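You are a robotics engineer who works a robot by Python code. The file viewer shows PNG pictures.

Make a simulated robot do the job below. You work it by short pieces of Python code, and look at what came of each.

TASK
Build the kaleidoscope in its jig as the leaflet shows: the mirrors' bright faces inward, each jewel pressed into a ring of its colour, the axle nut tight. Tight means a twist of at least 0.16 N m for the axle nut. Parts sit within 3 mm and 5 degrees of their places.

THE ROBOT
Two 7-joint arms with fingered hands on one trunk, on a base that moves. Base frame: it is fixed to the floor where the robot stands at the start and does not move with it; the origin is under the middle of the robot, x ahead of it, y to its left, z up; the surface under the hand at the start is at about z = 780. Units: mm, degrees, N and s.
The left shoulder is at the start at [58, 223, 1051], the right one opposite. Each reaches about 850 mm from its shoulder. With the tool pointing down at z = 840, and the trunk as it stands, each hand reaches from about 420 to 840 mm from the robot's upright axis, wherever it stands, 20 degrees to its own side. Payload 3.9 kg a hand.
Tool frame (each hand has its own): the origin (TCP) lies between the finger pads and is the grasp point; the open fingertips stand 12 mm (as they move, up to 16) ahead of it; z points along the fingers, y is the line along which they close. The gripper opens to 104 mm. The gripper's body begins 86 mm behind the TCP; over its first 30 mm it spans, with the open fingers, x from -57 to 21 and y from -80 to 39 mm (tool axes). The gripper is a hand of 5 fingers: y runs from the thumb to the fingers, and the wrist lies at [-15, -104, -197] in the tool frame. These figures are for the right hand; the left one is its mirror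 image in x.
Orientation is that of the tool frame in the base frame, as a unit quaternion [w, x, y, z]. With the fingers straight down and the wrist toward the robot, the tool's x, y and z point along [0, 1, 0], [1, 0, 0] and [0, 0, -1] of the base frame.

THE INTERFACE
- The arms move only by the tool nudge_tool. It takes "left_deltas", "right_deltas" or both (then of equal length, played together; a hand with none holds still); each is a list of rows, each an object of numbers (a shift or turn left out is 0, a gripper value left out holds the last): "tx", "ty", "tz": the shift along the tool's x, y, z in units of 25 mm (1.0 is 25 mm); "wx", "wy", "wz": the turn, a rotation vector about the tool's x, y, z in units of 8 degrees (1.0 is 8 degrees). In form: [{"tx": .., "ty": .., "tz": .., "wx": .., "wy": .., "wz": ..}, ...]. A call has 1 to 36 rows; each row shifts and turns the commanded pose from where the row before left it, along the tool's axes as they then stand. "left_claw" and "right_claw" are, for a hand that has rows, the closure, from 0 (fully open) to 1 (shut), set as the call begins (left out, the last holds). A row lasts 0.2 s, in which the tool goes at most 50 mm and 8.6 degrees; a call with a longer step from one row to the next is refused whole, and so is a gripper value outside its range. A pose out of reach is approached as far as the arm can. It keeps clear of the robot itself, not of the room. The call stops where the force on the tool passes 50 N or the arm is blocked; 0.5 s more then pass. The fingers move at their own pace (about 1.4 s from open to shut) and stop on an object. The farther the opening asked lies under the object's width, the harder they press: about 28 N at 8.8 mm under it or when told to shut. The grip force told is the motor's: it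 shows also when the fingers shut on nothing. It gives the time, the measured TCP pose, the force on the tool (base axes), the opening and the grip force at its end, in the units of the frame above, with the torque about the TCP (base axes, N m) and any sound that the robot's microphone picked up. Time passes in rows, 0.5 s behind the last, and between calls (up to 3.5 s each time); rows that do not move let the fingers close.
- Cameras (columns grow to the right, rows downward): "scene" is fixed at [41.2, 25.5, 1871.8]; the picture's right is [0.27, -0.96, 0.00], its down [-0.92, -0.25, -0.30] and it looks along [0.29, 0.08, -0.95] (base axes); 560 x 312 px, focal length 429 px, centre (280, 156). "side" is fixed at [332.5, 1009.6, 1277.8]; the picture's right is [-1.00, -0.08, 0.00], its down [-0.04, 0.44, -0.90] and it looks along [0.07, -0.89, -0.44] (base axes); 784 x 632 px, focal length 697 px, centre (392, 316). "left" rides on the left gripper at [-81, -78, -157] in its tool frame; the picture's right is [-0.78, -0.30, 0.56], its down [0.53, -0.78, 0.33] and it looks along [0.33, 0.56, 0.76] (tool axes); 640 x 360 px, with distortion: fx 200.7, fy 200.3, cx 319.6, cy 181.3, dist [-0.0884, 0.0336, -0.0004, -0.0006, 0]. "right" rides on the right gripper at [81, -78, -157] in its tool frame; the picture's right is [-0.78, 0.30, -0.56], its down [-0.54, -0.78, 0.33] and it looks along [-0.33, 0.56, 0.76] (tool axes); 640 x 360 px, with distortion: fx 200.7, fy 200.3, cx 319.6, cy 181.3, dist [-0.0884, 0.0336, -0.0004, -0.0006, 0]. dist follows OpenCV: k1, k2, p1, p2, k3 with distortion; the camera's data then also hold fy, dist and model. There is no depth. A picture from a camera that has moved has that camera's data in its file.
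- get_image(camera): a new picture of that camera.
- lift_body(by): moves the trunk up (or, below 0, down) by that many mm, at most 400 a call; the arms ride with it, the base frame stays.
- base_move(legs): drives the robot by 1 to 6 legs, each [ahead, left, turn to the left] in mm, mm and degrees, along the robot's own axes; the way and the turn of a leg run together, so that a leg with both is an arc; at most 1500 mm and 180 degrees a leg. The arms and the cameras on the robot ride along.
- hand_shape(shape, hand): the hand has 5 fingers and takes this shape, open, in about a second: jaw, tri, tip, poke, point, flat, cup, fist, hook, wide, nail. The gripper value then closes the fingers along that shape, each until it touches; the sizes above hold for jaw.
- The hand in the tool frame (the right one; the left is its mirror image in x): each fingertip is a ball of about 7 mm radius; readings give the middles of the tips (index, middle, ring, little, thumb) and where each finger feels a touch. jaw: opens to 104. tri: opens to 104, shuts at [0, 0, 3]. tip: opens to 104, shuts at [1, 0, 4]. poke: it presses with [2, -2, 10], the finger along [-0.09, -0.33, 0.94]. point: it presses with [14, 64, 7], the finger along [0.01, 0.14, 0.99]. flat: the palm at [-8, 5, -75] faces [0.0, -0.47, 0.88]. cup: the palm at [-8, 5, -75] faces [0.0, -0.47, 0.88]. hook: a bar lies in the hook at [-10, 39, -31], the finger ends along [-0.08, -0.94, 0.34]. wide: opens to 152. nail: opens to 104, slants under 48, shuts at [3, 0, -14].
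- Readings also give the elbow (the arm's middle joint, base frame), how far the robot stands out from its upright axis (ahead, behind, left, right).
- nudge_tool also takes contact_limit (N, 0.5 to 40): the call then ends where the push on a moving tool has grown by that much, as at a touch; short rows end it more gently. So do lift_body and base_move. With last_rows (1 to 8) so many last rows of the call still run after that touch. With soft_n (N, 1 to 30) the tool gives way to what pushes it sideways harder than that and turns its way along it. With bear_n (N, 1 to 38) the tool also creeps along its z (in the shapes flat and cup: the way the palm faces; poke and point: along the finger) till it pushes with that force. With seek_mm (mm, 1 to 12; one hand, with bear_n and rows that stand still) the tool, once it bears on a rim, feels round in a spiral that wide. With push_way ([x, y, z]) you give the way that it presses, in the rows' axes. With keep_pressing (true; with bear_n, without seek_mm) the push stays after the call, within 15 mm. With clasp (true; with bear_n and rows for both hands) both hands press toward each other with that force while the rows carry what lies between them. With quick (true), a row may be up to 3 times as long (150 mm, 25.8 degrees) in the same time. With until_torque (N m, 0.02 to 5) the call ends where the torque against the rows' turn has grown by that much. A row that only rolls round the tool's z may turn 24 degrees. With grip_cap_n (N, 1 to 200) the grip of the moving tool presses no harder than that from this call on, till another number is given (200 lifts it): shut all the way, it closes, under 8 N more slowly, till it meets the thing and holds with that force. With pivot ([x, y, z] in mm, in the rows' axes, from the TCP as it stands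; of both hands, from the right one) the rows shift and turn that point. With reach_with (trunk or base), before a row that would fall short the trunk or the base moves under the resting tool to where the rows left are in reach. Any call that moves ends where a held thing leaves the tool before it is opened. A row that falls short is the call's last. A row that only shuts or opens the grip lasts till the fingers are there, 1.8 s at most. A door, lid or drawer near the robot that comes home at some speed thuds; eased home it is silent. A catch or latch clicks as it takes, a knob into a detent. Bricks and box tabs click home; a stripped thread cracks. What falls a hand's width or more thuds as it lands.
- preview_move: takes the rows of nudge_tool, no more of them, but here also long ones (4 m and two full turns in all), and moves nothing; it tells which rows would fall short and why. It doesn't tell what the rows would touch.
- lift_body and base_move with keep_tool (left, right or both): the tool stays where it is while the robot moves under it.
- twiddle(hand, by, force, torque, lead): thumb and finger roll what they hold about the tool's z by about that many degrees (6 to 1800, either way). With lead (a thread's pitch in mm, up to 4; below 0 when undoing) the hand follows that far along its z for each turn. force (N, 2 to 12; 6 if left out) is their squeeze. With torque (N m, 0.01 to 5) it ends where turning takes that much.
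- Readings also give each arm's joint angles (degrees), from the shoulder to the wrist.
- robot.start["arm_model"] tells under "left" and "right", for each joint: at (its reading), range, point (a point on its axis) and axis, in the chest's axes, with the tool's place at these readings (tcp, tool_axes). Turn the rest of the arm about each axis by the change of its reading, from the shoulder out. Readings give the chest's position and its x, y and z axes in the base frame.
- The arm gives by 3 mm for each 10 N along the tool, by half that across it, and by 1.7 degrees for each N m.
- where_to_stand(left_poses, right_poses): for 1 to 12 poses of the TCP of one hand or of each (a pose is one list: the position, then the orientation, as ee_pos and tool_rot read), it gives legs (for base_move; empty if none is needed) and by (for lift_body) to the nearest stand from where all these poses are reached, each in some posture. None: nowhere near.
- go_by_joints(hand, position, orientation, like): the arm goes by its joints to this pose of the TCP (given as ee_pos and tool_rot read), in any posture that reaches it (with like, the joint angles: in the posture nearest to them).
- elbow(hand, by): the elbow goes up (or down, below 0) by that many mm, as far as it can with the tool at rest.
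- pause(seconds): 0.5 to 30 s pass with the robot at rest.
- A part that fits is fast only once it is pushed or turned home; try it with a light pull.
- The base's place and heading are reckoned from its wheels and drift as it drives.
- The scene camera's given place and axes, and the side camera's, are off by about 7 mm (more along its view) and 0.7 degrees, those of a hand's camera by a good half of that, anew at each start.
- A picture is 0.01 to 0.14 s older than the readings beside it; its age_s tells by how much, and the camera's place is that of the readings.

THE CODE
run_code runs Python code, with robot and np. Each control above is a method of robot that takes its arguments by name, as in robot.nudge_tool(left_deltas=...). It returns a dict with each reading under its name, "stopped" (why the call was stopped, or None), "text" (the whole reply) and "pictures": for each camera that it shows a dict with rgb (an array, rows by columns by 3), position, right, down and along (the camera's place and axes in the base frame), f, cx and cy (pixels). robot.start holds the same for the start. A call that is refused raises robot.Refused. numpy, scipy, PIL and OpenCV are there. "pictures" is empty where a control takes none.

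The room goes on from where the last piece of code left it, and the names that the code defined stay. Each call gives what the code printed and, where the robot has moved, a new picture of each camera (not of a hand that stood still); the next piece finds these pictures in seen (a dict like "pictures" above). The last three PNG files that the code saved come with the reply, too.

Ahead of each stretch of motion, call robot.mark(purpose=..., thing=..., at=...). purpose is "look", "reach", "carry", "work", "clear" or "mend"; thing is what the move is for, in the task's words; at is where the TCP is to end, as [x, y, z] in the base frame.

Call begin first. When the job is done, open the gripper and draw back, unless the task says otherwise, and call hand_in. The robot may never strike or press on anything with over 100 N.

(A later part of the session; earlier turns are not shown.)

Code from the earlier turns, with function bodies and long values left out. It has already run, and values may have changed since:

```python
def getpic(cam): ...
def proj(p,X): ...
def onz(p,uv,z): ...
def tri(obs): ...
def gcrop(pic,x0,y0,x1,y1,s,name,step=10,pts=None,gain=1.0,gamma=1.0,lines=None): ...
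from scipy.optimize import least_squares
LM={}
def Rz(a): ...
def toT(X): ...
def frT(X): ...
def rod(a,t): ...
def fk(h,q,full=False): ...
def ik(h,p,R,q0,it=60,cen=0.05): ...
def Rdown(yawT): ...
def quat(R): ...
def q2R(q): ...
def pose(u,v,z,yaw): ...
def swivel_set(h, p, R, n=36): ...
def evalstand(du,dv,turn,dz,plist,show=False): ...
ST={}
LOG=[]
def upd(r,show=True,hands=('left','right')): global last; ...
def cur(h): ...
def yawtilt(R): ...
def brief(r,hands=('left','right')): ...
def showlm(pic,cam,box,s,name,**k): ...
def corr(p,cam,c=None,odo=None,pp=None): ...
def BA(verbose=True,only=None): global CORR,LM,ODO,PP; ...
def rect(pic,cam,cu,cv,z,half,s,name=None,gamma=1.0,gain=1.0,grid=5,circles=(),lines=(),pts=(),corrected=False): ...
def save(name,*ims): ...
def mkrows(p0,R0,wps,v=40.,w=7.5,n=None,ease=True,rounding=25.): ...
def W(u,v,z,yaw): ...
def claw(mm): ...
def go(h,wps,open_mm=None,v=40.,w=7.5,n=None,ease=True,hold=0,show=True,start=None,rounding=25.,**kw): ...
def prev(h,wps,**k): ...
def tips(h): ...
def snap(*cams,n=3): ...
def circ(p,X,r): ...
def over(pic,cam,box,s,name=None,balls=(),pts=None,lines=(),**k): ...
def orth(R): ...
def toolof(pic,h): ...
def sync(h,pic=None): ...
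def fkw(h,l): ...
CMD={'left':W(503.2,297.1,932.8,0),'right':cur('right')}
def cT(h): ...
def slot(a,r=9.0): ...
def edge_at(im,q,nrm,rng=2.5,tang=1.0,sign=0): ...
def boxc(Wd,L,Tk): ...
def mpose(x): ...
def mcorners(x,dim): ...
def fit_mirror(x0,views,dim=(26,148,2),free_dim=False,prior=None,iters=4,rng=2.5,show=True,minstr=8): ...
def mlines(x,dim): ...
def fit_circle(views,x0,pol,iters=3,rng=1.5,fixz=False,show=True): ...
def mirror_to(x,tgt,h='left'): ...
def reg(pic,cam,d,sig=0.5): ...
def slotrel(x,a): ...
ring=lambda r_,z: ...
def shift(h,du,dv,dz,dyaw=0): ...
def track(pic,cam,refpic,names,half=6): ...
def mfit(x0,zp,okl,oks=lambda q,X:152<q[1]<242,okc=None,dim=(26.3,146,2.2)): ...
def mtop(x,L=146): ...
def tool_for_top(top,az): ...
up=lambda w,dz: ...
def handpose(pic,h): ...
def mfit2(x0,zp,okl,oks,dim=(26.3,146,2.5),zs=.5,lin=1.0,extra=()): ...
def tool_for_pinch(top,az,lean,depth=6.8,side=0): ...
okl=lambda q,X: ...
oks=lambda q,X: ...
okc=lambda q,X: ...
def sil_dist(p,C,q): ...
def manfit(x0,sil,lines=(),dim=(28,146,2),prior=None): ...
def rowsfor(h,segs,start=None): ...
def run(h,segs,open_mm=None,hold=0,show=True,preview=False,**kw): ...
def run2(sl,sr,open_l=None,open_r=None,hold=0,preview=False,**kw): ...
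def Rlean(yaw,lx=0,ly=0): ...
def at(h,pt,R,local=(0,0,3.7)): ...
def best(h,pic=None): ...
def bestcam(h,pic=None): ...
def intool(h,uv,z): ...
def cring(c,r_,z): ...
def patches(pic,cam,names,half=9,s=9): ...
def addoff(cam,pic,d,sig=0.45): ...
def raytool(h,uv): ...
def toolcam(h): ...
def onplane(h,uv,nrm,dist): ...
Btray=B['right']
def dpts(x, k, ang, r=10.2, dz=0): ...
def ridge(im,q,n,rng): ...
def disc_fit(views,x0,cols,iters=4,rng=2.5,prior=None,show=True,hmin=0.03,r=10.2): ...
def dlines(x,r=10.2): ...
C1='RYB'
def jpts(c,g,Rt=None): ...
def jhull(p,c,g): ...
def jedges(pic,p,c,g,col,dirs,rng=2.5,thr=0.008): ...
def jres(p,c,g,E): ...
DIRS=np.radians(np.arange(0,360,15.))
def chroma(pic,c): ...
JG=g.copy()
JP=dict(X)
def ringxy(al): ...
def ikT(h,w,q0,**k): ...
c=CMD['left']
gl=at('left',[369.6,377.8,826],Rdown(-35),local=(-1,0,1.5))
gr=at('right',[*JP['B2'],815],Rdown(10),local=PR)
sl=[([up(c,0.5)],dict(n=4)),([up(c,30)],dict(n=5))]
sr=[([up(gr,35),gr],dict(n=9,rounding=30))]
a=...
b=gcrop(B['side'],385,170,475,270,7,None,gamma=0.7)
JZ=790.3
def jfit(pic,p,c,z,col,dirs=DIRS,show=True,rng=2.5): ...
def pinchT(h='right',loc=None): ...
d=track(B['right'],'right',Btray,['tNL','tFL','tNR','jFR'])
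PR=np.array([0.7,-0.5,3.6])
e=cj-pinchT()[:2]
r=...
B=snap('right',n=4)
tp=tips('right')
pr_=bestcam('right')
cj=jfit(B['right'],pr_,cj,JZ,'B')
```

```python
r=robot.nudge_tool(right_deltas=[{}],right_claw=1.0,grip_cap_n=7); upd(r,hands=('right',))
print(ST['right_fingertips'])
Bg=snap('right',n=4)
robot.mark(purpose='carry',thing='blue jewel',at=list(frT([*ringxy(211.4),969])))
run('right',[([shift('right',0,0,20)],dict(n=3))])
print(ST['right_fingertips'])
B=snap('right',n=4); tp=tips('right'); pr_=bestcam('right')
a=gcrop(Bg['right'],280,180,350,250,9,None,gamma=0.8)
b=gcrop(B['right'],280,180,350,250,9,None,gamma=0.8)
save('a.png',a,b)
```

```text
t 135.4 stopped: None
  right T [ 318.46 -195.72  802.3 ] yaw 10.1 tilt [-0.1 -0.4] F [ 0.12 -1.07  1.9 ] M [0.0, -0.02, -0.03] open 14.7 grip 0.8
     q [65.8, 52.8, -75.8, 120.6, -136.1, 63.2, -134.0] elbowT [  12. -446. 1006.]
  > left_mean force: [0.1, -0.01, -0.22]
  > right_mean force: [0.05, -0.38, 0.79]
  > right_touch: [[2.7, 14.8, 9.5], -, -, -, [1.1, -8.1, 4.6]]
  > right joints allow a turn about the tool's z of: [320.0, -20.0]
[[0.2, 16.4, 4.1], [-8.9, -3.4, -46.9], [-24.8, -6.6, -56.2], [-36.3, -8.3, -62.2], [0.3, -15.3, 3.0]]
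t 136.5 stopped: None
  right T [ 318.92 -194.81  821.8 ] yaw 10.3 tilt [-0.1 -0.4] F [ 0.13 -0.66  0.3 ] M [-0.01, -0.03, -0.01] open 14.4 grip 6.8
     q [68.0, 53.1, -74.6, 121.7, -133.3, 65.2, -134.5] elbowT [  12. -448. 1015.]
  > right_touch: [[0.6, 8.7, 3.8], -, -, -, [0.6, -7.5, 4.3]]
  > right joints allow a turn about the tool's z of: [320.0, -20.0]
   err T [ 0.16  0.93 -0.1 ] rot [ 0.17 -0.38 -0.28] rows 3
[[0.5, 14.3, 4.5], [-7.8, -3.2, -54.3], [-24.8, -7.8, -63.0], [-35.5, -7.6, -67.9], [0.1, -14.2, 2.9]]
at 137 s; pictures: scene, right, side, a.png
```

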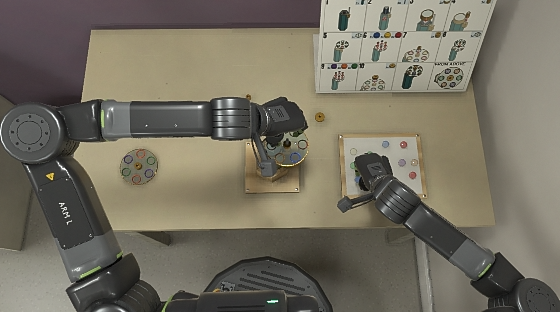

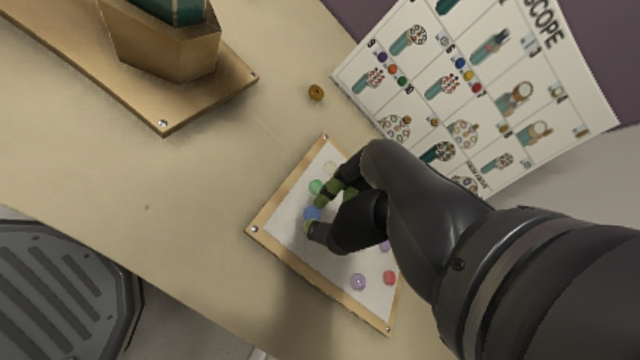

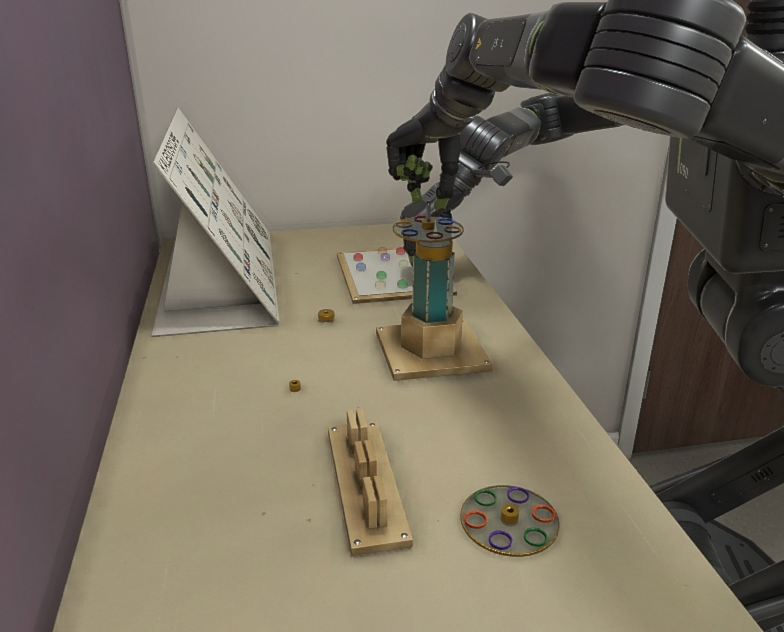

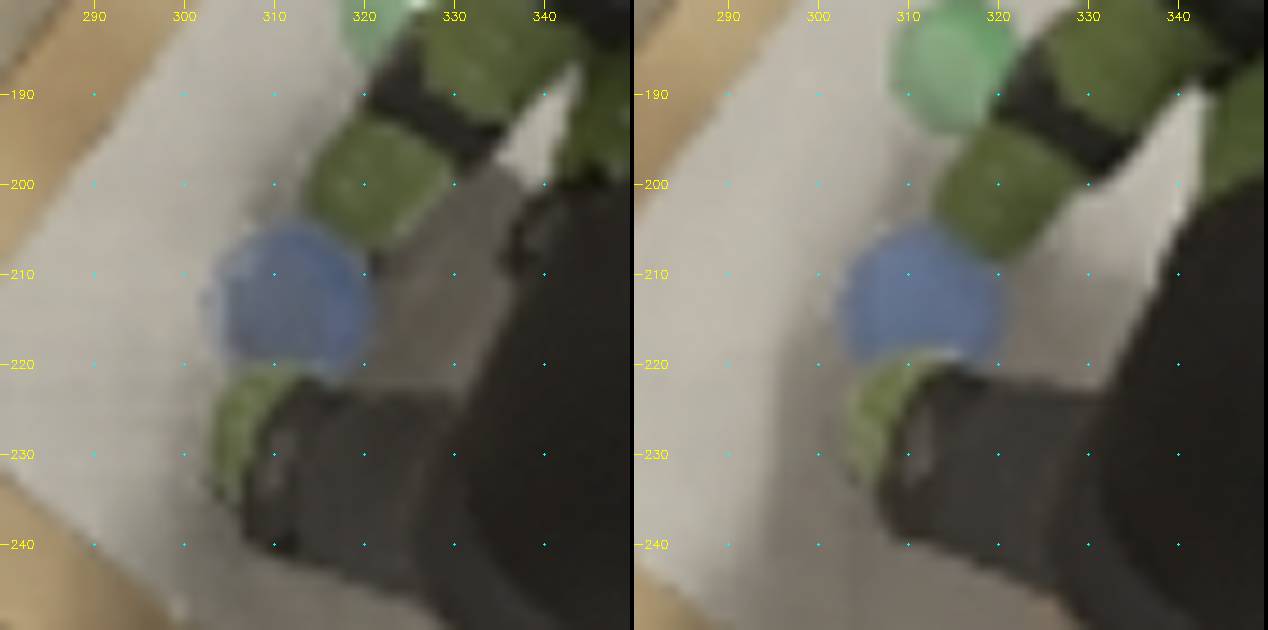

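```python
def inhand(col,zt=11.8,show=True,dirs=None):
    """bottom centre of the held jewel in the tool frame"""
    p,R=best('right'); pc=bestcam('right'); X0=toT(p+R@np.array([1,0,zt]))
    dirs=np.radians(np.r_[-20:46:10,150:266:10]) if dirs is None else dirs
    c=jfit(B['right'],pc,X0[:2],X0[2],col,dirs=dirs,show=show)
    return R.T@(frT([*c,X0[2]])-p)
JL=inhand('B'); print(JL)
ps=corr(B['side'],'side') if 'side' in B else corr(getpic('side'),'side')
Bs=snap('side',n=4); ps=corr(Bs['side'],'side')
D1=disc_fit([(Bs['side'],ps,[0,1,2,3,4,5])],[363.7,-9.2,958,91.4,0,0],C1,r=10.6,prior=[.5,.3,5,5,3,3])
q=ringxy(D1[3]+120); print(q)
gr=at('right',[*q,964.5],Rdown(-40),local=JL)
c=CMD['left']
sl=[([up(c,28),W(368,150,1020,-50),up(gl,70),gl],dict(v=42,rounding=40))]
sr=[([W(320,-185,930,0),W(328,-100,1003,-25),up(gr,14),gr],dict(v=27,w=6,rounding=45))]
print(len(rowsfor('left',sl)[0]),len(rowsfor('right',sr)[0]))
run2(sl,sr,preview=True)
```

```text
jewel [ 320.58 -193.74] 19 rms 0.28 bias 0.22
[ 1.46  1.93 11.79]
disc [363.64  -9.26 958.61  89.6   -0.11   0.5 ] [(0, 21), (1, 11), (2, 12), (3, 11), (4, 16), (5, 16)] rms 0.32243523745065394
[333.14 -26.56]
14 13
14 every row is in reach
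left fingertips at the last pose, as now bent (base frame): [[275.0, 457.0, 826.0], [252.0, 473.0, 877.0], [255.0, 490.0, 886.0], [257.0, 502.0, 893.0], [232.0, 473.0, 827.0]]
right fingertips at the last pose, as now bent (base frame): [[338.0, 59.0, 970.0], [319.0, 58.0, 1028.0], [308.0, 45.0, 1037.0], [303.0, 35.0, 1042.0], [312.0, 70.0, 970.0]]
at 137 s; pictures: scene, side
```

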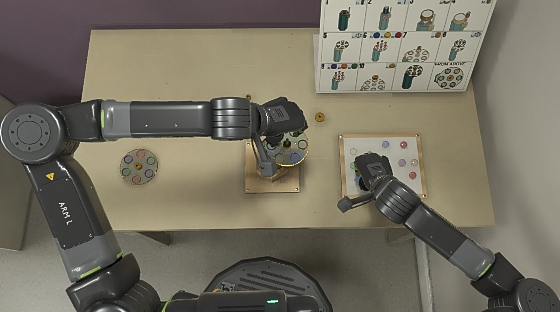

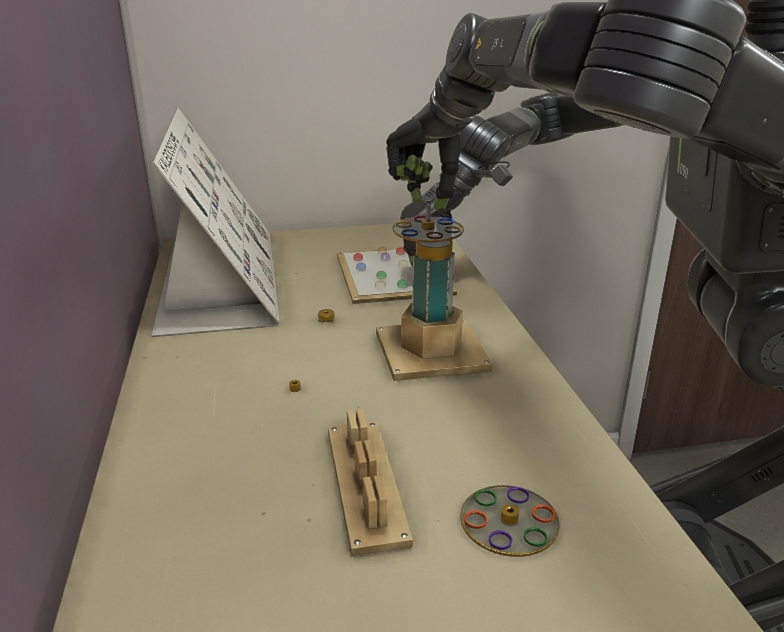

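```python
sl=[([up(c,36),W(368,150,1025,-50),up(gl,70),gl],dict(v=42,rounding=40))]
robot.mark(purpose='carry',thing='blue jewel',at=list(gr[0]))
run2(sl,sr,hold=0)
B=snap('right','side','left',n=4); pr_=bestcam('right'); ps=corr(B['side'],'side')
JL=inhand('B'); print(JL); p,R=best('right'); Jw=toT(p+R@JL); print('jewel',Jw)
a=gcrop(B['right'],230,150,370,280,6,None,lines=[proj(pr_,l) for l in dlines(D1,10.6)]+[jhull(pr_,Jw,JG)],gamma=0.8)
b=gcrop(B['side'],385,170,485,260,8,None,lines=[jhull(ps,Jw,JG)],gamma=0.7)
save('a.png',a,b)
```

```text
t 140.8 stopped: None
  left T [367.25 379.37 831.1 ] yaw -34.7 tilt [0.13 0.66] F [ 0.08  0.29 -0.3 ] M [0.01, 0.01, 0.0] open 32.4 grip 0.1
     q [117.9, 107.6, -122.0, 123.7, 78.2, -47.8, -0.9] elbowT [  26.  598. 1059.]
  right T [330.07 -25.36 971.5 ] yaw -39.8 tilt [-0.18 -0.18] F [-0.35 -0.53 -0.8 ] M [0.0, 0.01, 0.02] open 16.2 grip 3.2
     q [111.9, 8.8, -92.5, 109.5, -106.1, 105.4, -58.9] elbowT [ 190. -271. 1191.]
  > right_touch: [[2.0, 9.8, 3.9], -, -, -, [0.5, -8.1, 4.4]]
  > left joints allow a turn about the tool's z of: [190.0, -140.0]
  > right joints allow a turn about the tool's z of: [280.0, -90.0]
   left err [-2.12  1.65  4.3 ] [ 0.27  0.61 -0.33]
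   right err [-0.14  1.58 -3.79] [ 0.03 -0.25 -0.21]
jewel [331.75 -24.96] 14 rms 0.51 bias 0.10
[ 1.97  0.2  11.8 ]
jewel [331.75 -24.96 960.45]
at 141 s; pictures: scene, right, left, side, a.png
```

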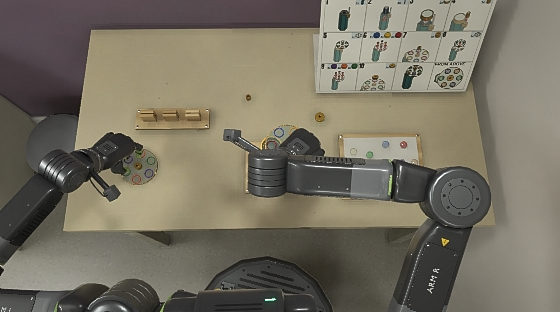

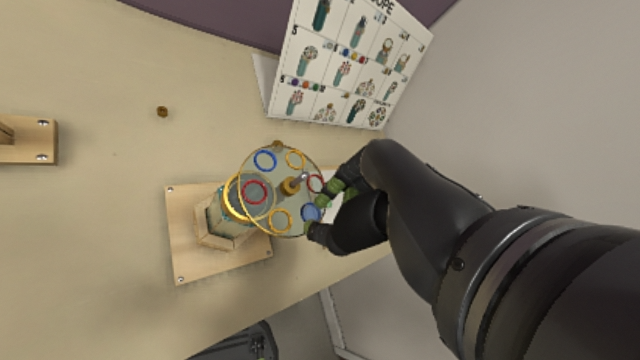

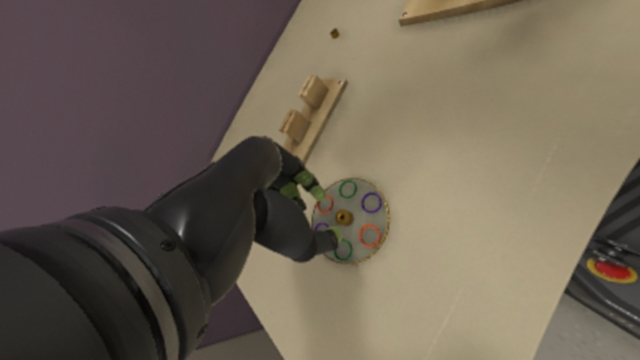

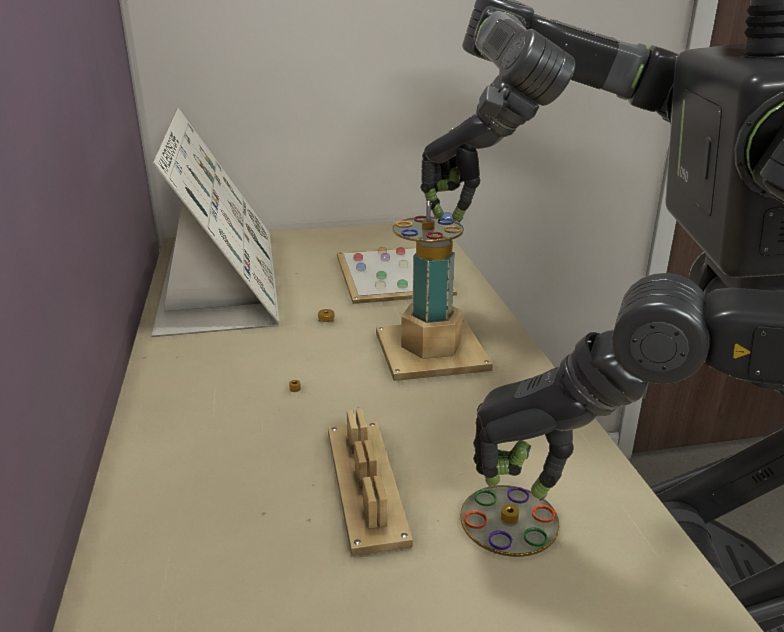

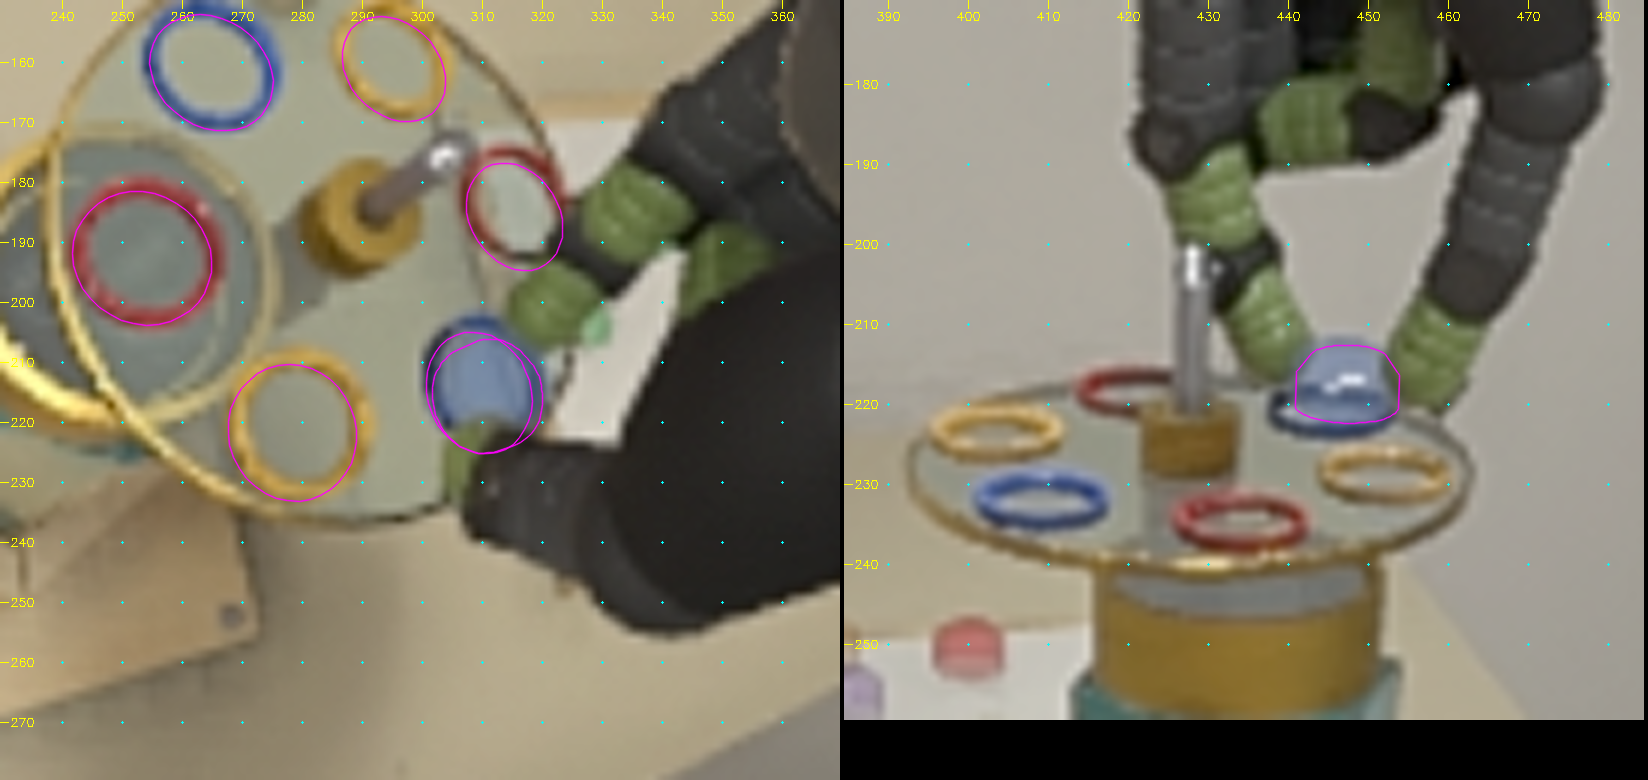

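```python
print(last['text'])
B=snap('right','side','left',n=4); ps=corr(B['side'],'side')
print(toT(toolof(B['right'],'right')[0]),toT(toolof(B['left'],'left')[0]),cT('right'),cT('left'))
print([ (L['t'],L.get('chest position')) for L in LOG[-6:]])
pr_=corr(B['right'],'right')
Dh=disc_fit([(B['right'],pr_,[0,1,3,4,5])],D1,C1,r=10.6)
Ds=disc_fit([(B['side'],ps,[0,1,3,4,5])],D1,C1,r=10.6,prior=[.5,.3,5,5,3,3])
a=gcrop(B['right'],285,185,345,245,12,None,lines=[proj(pr_,l) for l in dlines(Dh,10.6)],gamma=0.8)
b=gcrop(B['side'],425,195,470,235,16,None,gamma=0.7)
save('a.png',a,b)
```

```text
t: 140.8
left_ee_pos: [252.9, 463.5, 831.1]
left_tool_rot: [-0.005, 0.815, 0.579, 0.003]
left_wrist_force: [0.0, 0.3, -0.3]
left_moment: [0.01, 0.01, 0.0]
left_opening: 32.4
left_gripper_force: 0.1
left_shape: tip
left_fingertips: [[0.4, 22.4, 3.9], [7.9, -4.1, -46.8], [25.2, -7.6, -55.3], [36.8, -9.1, -61.7], [0.9, -22.6, 2.9]]
left_joint angles: [117.9, 107.6, -122.0, 123.7, 78.2, -47.8, -0.9]
left_elbow: [-133.9, 583.2, 1059.2]
right_ee_pos: [324.9, 63.5, 971.5]
right_tool_rot: [0.001, 0.84, 0.542, -0.002]
right_wrist_force: [-0.2, -0.6, -0.8]
right_moment: [0.0, 0.01, 0.02]
right_opening: 16.2
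right_gripper_force: 3.2
right_shape: tip
right_fingertips: [[0.2, 15.2, 4.6], [-7.9, -3.8, -54.7], [-25.3, -5.6, -62.7], [-36.2, -6.9, -66.9], [0.1, -14.2, 2.9]]
right_touch: [[2.0, 9.8, 3.9], -, -, -, [0.5, -8.1, 4.4]]
right_joint angles: [111.9, 8.8, -92.5, 109.5, -106.1, 105.4, -58.9]
right_elbow: [255.6, -210.1, 1191.1]
left joints allow a turn about the tool's z of: [190.0, -140.0]
right joints allow a turn about the tool's z of: [280.0, -90.0]
trunk travel left (down, up): [-227.0, 165.0]
robot x, y, heading: [-97.4, 43.9, -0.1]
stands out: [468.0, 406.0, 610.0, 309.0]
chest position: [-98.6, 47.1, 1107.1]
chest axes: [[0.9947, -0.0002, -0.1032], [0.0, 1.0, -0.0021], [0.1032, 0.0021, 0.9947]]
[330.48 -27.19 971.  ] [366.17 379.87 829.53] [330.22 -26.94 975.29] [369.37 377.72 826.8 ]
[(129.7, [-98.2, 43.5, 1110.2]), (132.3, [-98.5, 43.6, 1110.2]), (134.7, [-98.6, 43.7, 1110.2]), (135.4, [-98.6, 43.7, 1110.2]), (136.5, [-98.5, 43.6, 1110.2]), (140.8, [-98.6, 47.1, 1107.1])]
disc [365.38 -11.26 956.69  90.88  -0.38  -0.3 ] [(0, 24), (1, 24), (3, 19), (4, 24), (5, 24)] rms 0.21453932980440413
disc [363.4   -9.28 958.43  89.4    0.24   0.3 ] [(0, 22), (1, 17), (3, 13), (4, 16), (5, 20)] rms 0.390693455711864
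at 141 s; pictures: a.png
```

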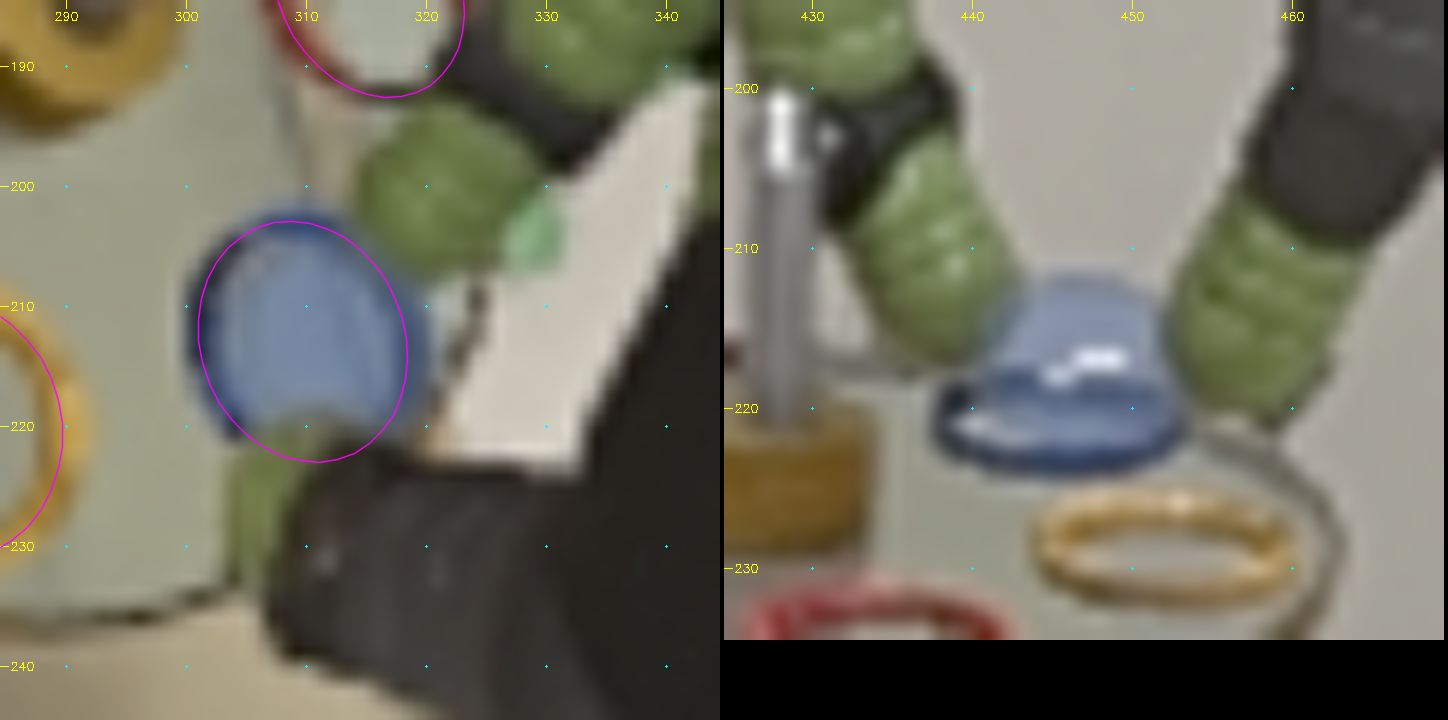

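```python
def ringc(D,k): return toT(dpts(D,k,np.array([0.]),r=0)[0])
JL=np.array([1.46,1.93,11.8])
p,R=toolof(B['right'],'right'); Jh=toT(p+R@JL)
print('hand',ringc(Dh,2)-Jh)
Dh2=disc_fit([(B['right'],pr_,[0,1,3,4,5])],[*Dh[:2],958,Dh[3],0,0],C1,r=10.6,prior=[9,9,.05,9,.1,.1]); print('hand z fixed',ringc(Dh2,2)-Jh)
print('ring px',proj(ps,frT(ringc(Ds,2))))
# jewel from the side: left and right flanks and top
for v in (-25,-27):
    print(v,[np.round(jhull(ps,[u,v,961.3],JG)[:,0][[np.argmin(jhull(ps,[u,v,961.3],JG)[:,0]),np.argmax(jhull(ps,[u,v,961.3],JG)[:,0])]],1) for u in (331,332,333)], jhull(ps,[332,v,961.3],JG)[:,1].min())
```

```text
hand [ 2.35 -1.94 -2.55]
disc [365.03 -10.6  957.97  90.82   0.03   0.04] [(0, 24), (1, 24), (3, 19), (4, 24), (5, 24)] rms 0.24228903693413784
hand z fixed [ 1.98 -1.26 -1.22]
ring px [[446.3  221.29]]
-25 [array([441.4, 454.5]), array([440.7, 453.8]), array([440.1, 453.1])] 212.08659278668938
-27 [array([441.1, 454.1]), array([440.4, 453.4]), array([439.7, 452.7])] 211.65497955763124
at 141 s; pictures: none, as the robot has not moved
```

```python
e=np.array([1.9,-1.2])
r=run('right',[([shift('right',e[0],e[1],0.8)],dict(n=2,ease=False)),([shift('right',e[0],e[1],-8)],dict(n=9,ease=False))],contact_limit=2)
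print(ST['right_fingertips'],ST['chest position'])
B=snap('right','side',n=4); ps=corr(B['side'],'side'); pr_=corr(B['right'],'right')
Dh=disc_fit([(B['right'],pr_,[0,1,3,4,5])],D1,C1,r=10.6)
p,R=toolof(B['right'],'right'); Jh=toT(p+R@JL); print('hand',ringc(Dh,2)-Jh)
a=gcrop(B['right'],285,185,345,245,12,None,gamma=0.8)
b=gcrop(B['side'],425,195,470,235,16,None,gamma=0.7)
save('a.png',a,b)
```

```text
t 142.8 stopped: stopped in row 7 (right hand): the force on the tool changed by as much as was asked; the commanded pose now lies on the row's line, as far along as the tool got
  right T [333.13 -27.45 969.4 ] yaw -39.9 tilt [-0.12 -0.4 ] F [0.41 0.72 0.4 ] M [0.0, 0.0, -0.01] open 14.8 grip 3.8
     q [118.5, 8.2, -98.5, 109.3, -101.6, 98.8, -57.5] elbowT [ 181. -263. 1221.]
  > right_touch: [[0.9, 10.0, 3.5], -, -, -, [0.1, -8.4, 3.4]]
  > right joints allow a turn about the tool's z of: [280.0, -90.0]
  > stopped in row 7 (right hand): the force on the tool changed by as much as was asked; the commanded pose now lies on the row's line, as far along as the tool got
   err T [1.01 0.69 2.11] rot [-0.17 -0.38 -0.15] rows 11
[[0.7, 15.5, 4.8], [-7.9, -3.8, -54.7], [-25.3, -5.6, -62.7], [-37.5, -5.9, -68.0], [0.1, -14.2, 2.9]] [-97.2, 46.2, 1102.4]
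disc [366.75 -10.31 957.45  90.38   1.47  -3.54] [(0, 24), (1, 24), (3, 19), (4, 24), (5, 24)] rms 0.22967442395762291
hand [ 0.84 -0.97 -1.24]
at 143 s; pictures: scene, right, side, a.png
```

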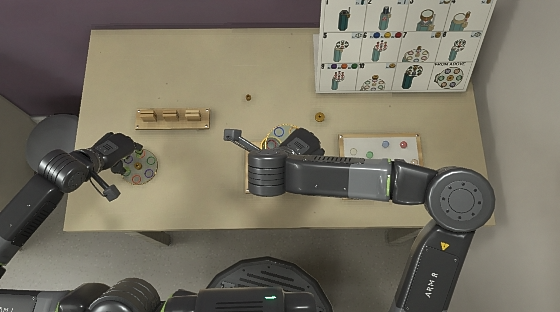

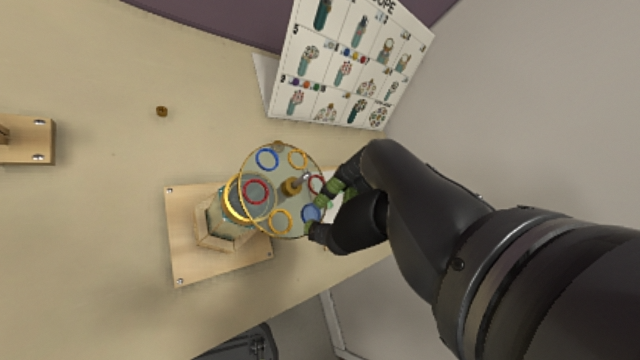

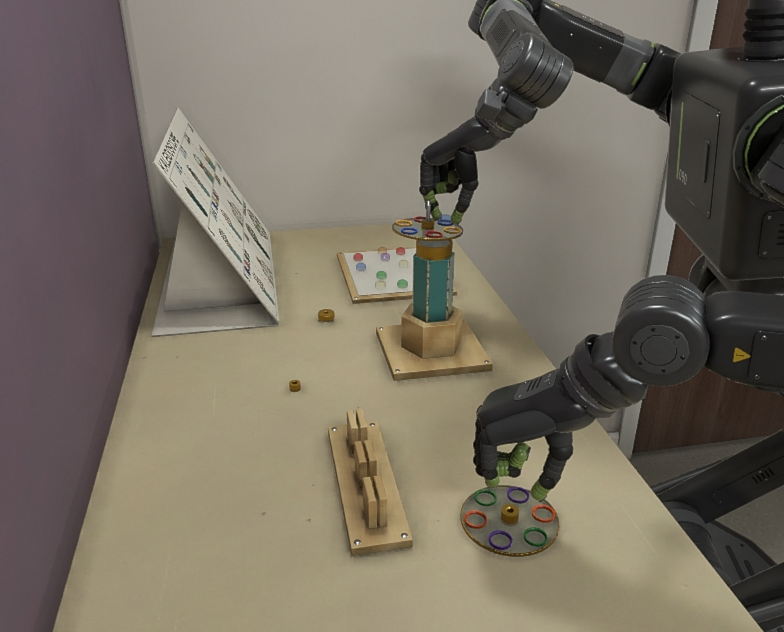

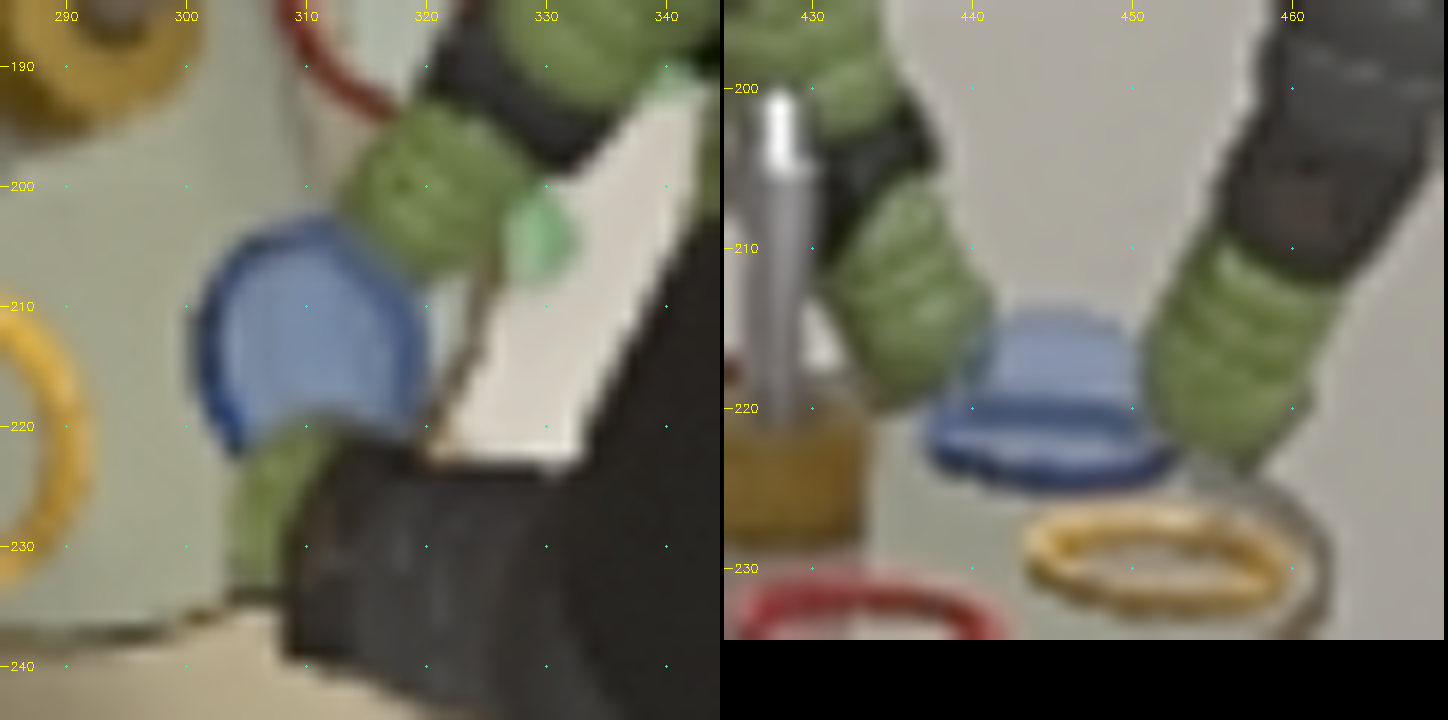

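```python
def relring(pic,pc,D,k,JL,gap=0.):
    p,R=toolof(pic,'right'); Jh=toT(p+R@JL); uv=proj(pc,frT(ringc(D,k)))[0]
    return toT(onz(pc,uv,Jh[2]-1.5-gap)[0])-Jh,Jh
for gp in(-1,0,1): print(gp,relring(B['right'],pr_,Dh,2,JL,gp)[0])
e,Jh=relring(B['right'],pr_,Dh,2,JL)
Ds=disc_fit([(B['side'],ps,[0,1,3,4,5])],D1,C1,r=10.6,prior=[.5,.3,5,5,3,3]); print(ringc(Ds,2))
a=gcrop(B['right'],290,190,335,235,16,None,lines=[jhull(pr_,Jh,JG),proj(pr_,dlines(Dh,10.6)[2])],gamma=0.8,step=0)
b=gcrop(B['right'],290,190,335,235,16,None,gamma=0.8,step=0)
save('a.png',a,b)
```

```text
-1 [ 0.77 -0.47 -0.5 ]
0 [ 0.87 -1.15 -1.5 ]
1 [ 0.96 -1.82 -2.5 ]
disc [363.04  -9.25 958.49  89.79   2.13  -3.09] [(0, 20), (1, 16), (3, 13), (4, 14), (5, 16)] rms 0.38441848813622487
[332.6  -26.67 956.2 ]
at 143 s; pictures: a.png
```

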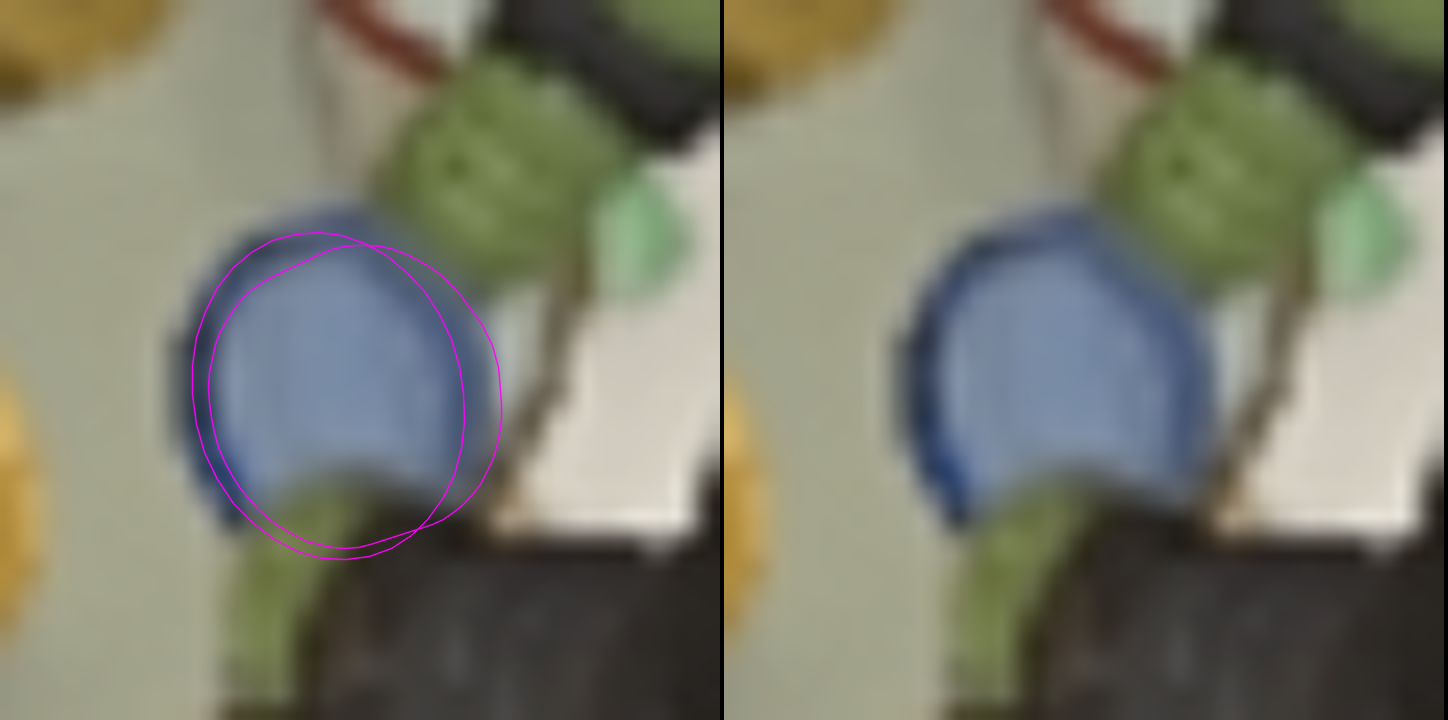

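```python
robot.mark(purpose='work',thing='blue jewel',at=list(CMD['right'][0]-[0,0,7]))
r=run('right',[([shift('right',0.2,-0.2,0)],dict(n=1))],hold=7,open_mm=0,grip_cap_n=14,bear_n=10)
print(ST['right_fingertips'],ST['chest position'])
B=snap('right','side',n=4); ps=corr(B['side'],'side'); pr_=corr(B['right'],'right')
Ds=disc_fit([(B['side'],ps,[0,1,3,4,5])],Ds,C1,r=10.6,prior=[.5,.3,5,5,5,5]); print(ringc(Ds,2))
a=gcrop(B['right'],285,185,345,245,12,None,gamma=0.8)
b=gcrop(B['side'],425,195,470,235,16,None,gamma=0.7)
save('a.png',a,b)
```

```text
t 144.5 stopped: None
  right T [333.95 -26.74 965.  ] yaw -39.9 tilt [ 0.25 -0.4 ] F [-1.54 -1.44  9.4 ] M [-0.02, -0.07, 0.01] open 14.2 grip 14.4
     q [118.2, 8.2, -98.8, 109.5, -102.3, 98.7, -57.1] elbowT [ 183. -263. 1222.]
  > left_mean force: [-0.35, 0.12, -0.29]
  > right_mean force: [-0.74, -1.65, 9.54]
  > right_touch: [[2.0, 11.1, 6.1], -, -, -, [0.1, -8.0, 2.4]]
  > right joints allow a turn about the tool's z of: [280.0, -90.0]
   err T [ 1.63  1.6  -4.4 ] rot [-0.45 -0.15 -0.15] rows 8
[[1.1, 12.5, 3.0], [-7.8, -2.3, -57.8], [-25.1, -3.7, -65.5], [-36.6, -5.1, -71.6], [-1.8, -13.1, 3.6]] [-98.5, 46.6, 1103.9]
disc [362.73  -9.24 958.43  89.27   3.62  -3.95] [(0, 18), (1, 14), (3, 10), (4, 11), (5, 14)] rms 0.41204287232536285
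[332.18 -26.32 955.24]
at 145 s; pictures: scene, side, a.png
```

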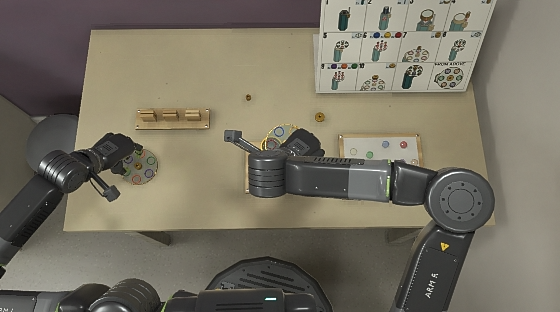

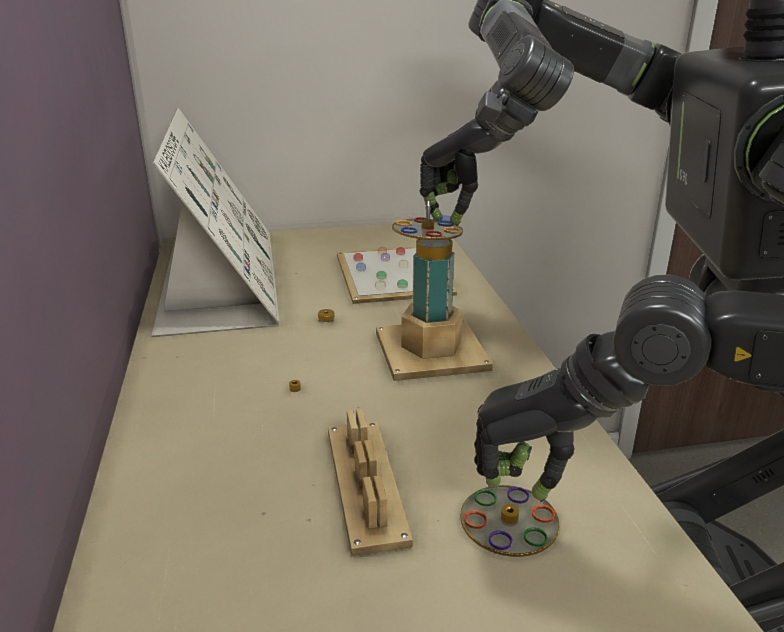

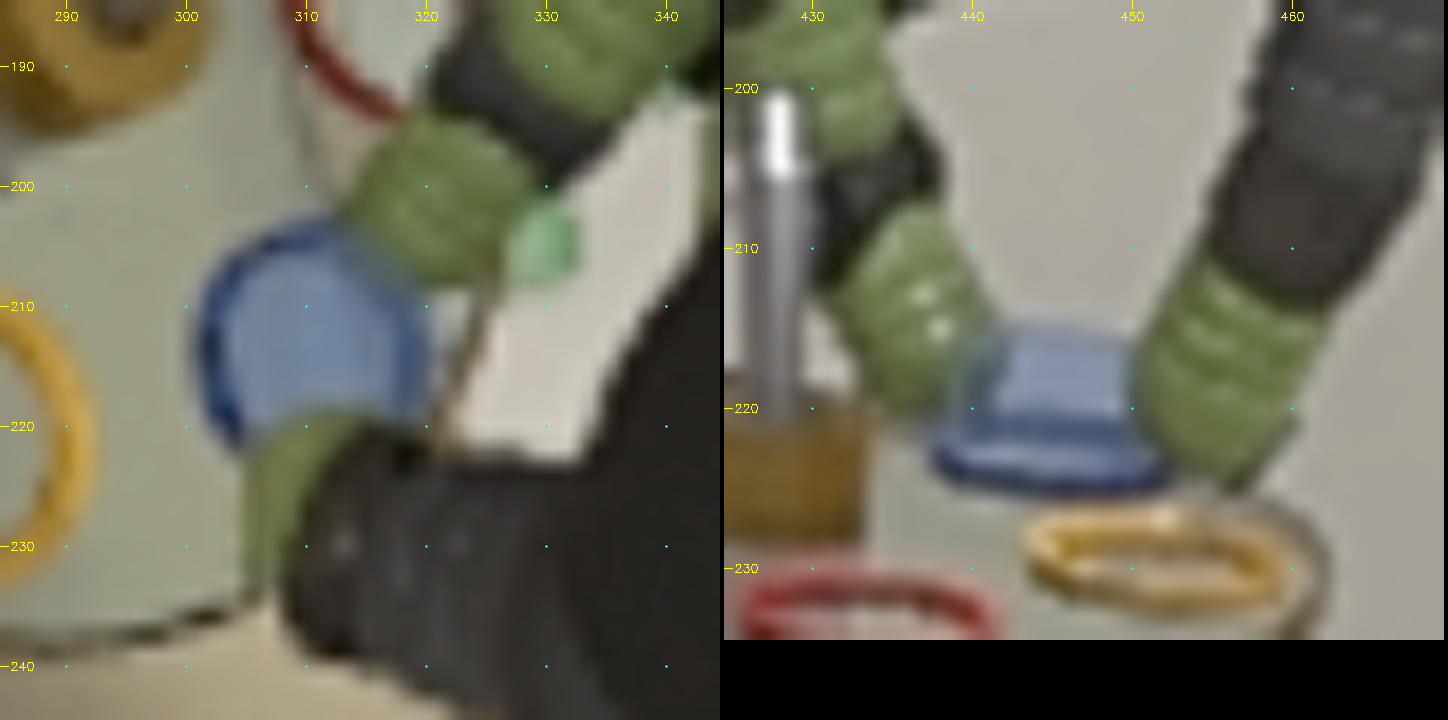

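```python
print(last['text'][-600:])
a=gcrop(Bg['right'],335,0,625,215,5,'a.png',step=0)
b=gcrop(seen['scene'],315,0,495,100,8,'b.png',step=0)
```

```text
ht_fingertips: [[1.1, 12.5, 3.0], [-7.8, -2.3, -57.8], [-25.1, -3.7, -65.5], [-36.6, -5.1, -71.6], [-1.8, -13.1, 3.6]]
right_touch: [[2.0, 11.1, 6.1], -, -, -, [0.1, -8.0, 2.4]]
right_joint angles: [118.2, 8.2, -98.8, 109.5, -102.3, 98.7, -57.1]
right_elbow: [246.9, -205.0, 1221.7]
right joints allow a turn about the tool's z of: [280.0, -90.0]
trunk travel left (down, up): [-219.0, 172.0]
robot x, y, heading: [-97.4, 43.9, -0.1]
stands out: [469.0, 408.0, 608.0, 310.0]
chest position: [-98.5, 46.6, 1103.9]
chest axes: [[0.9944, -0.0002, -0.1061], [0.0, 1.0, -0.0018], [0.1061, 0.0018, 0.9944]]
at 145 s; pictures: a.png, b.png
```

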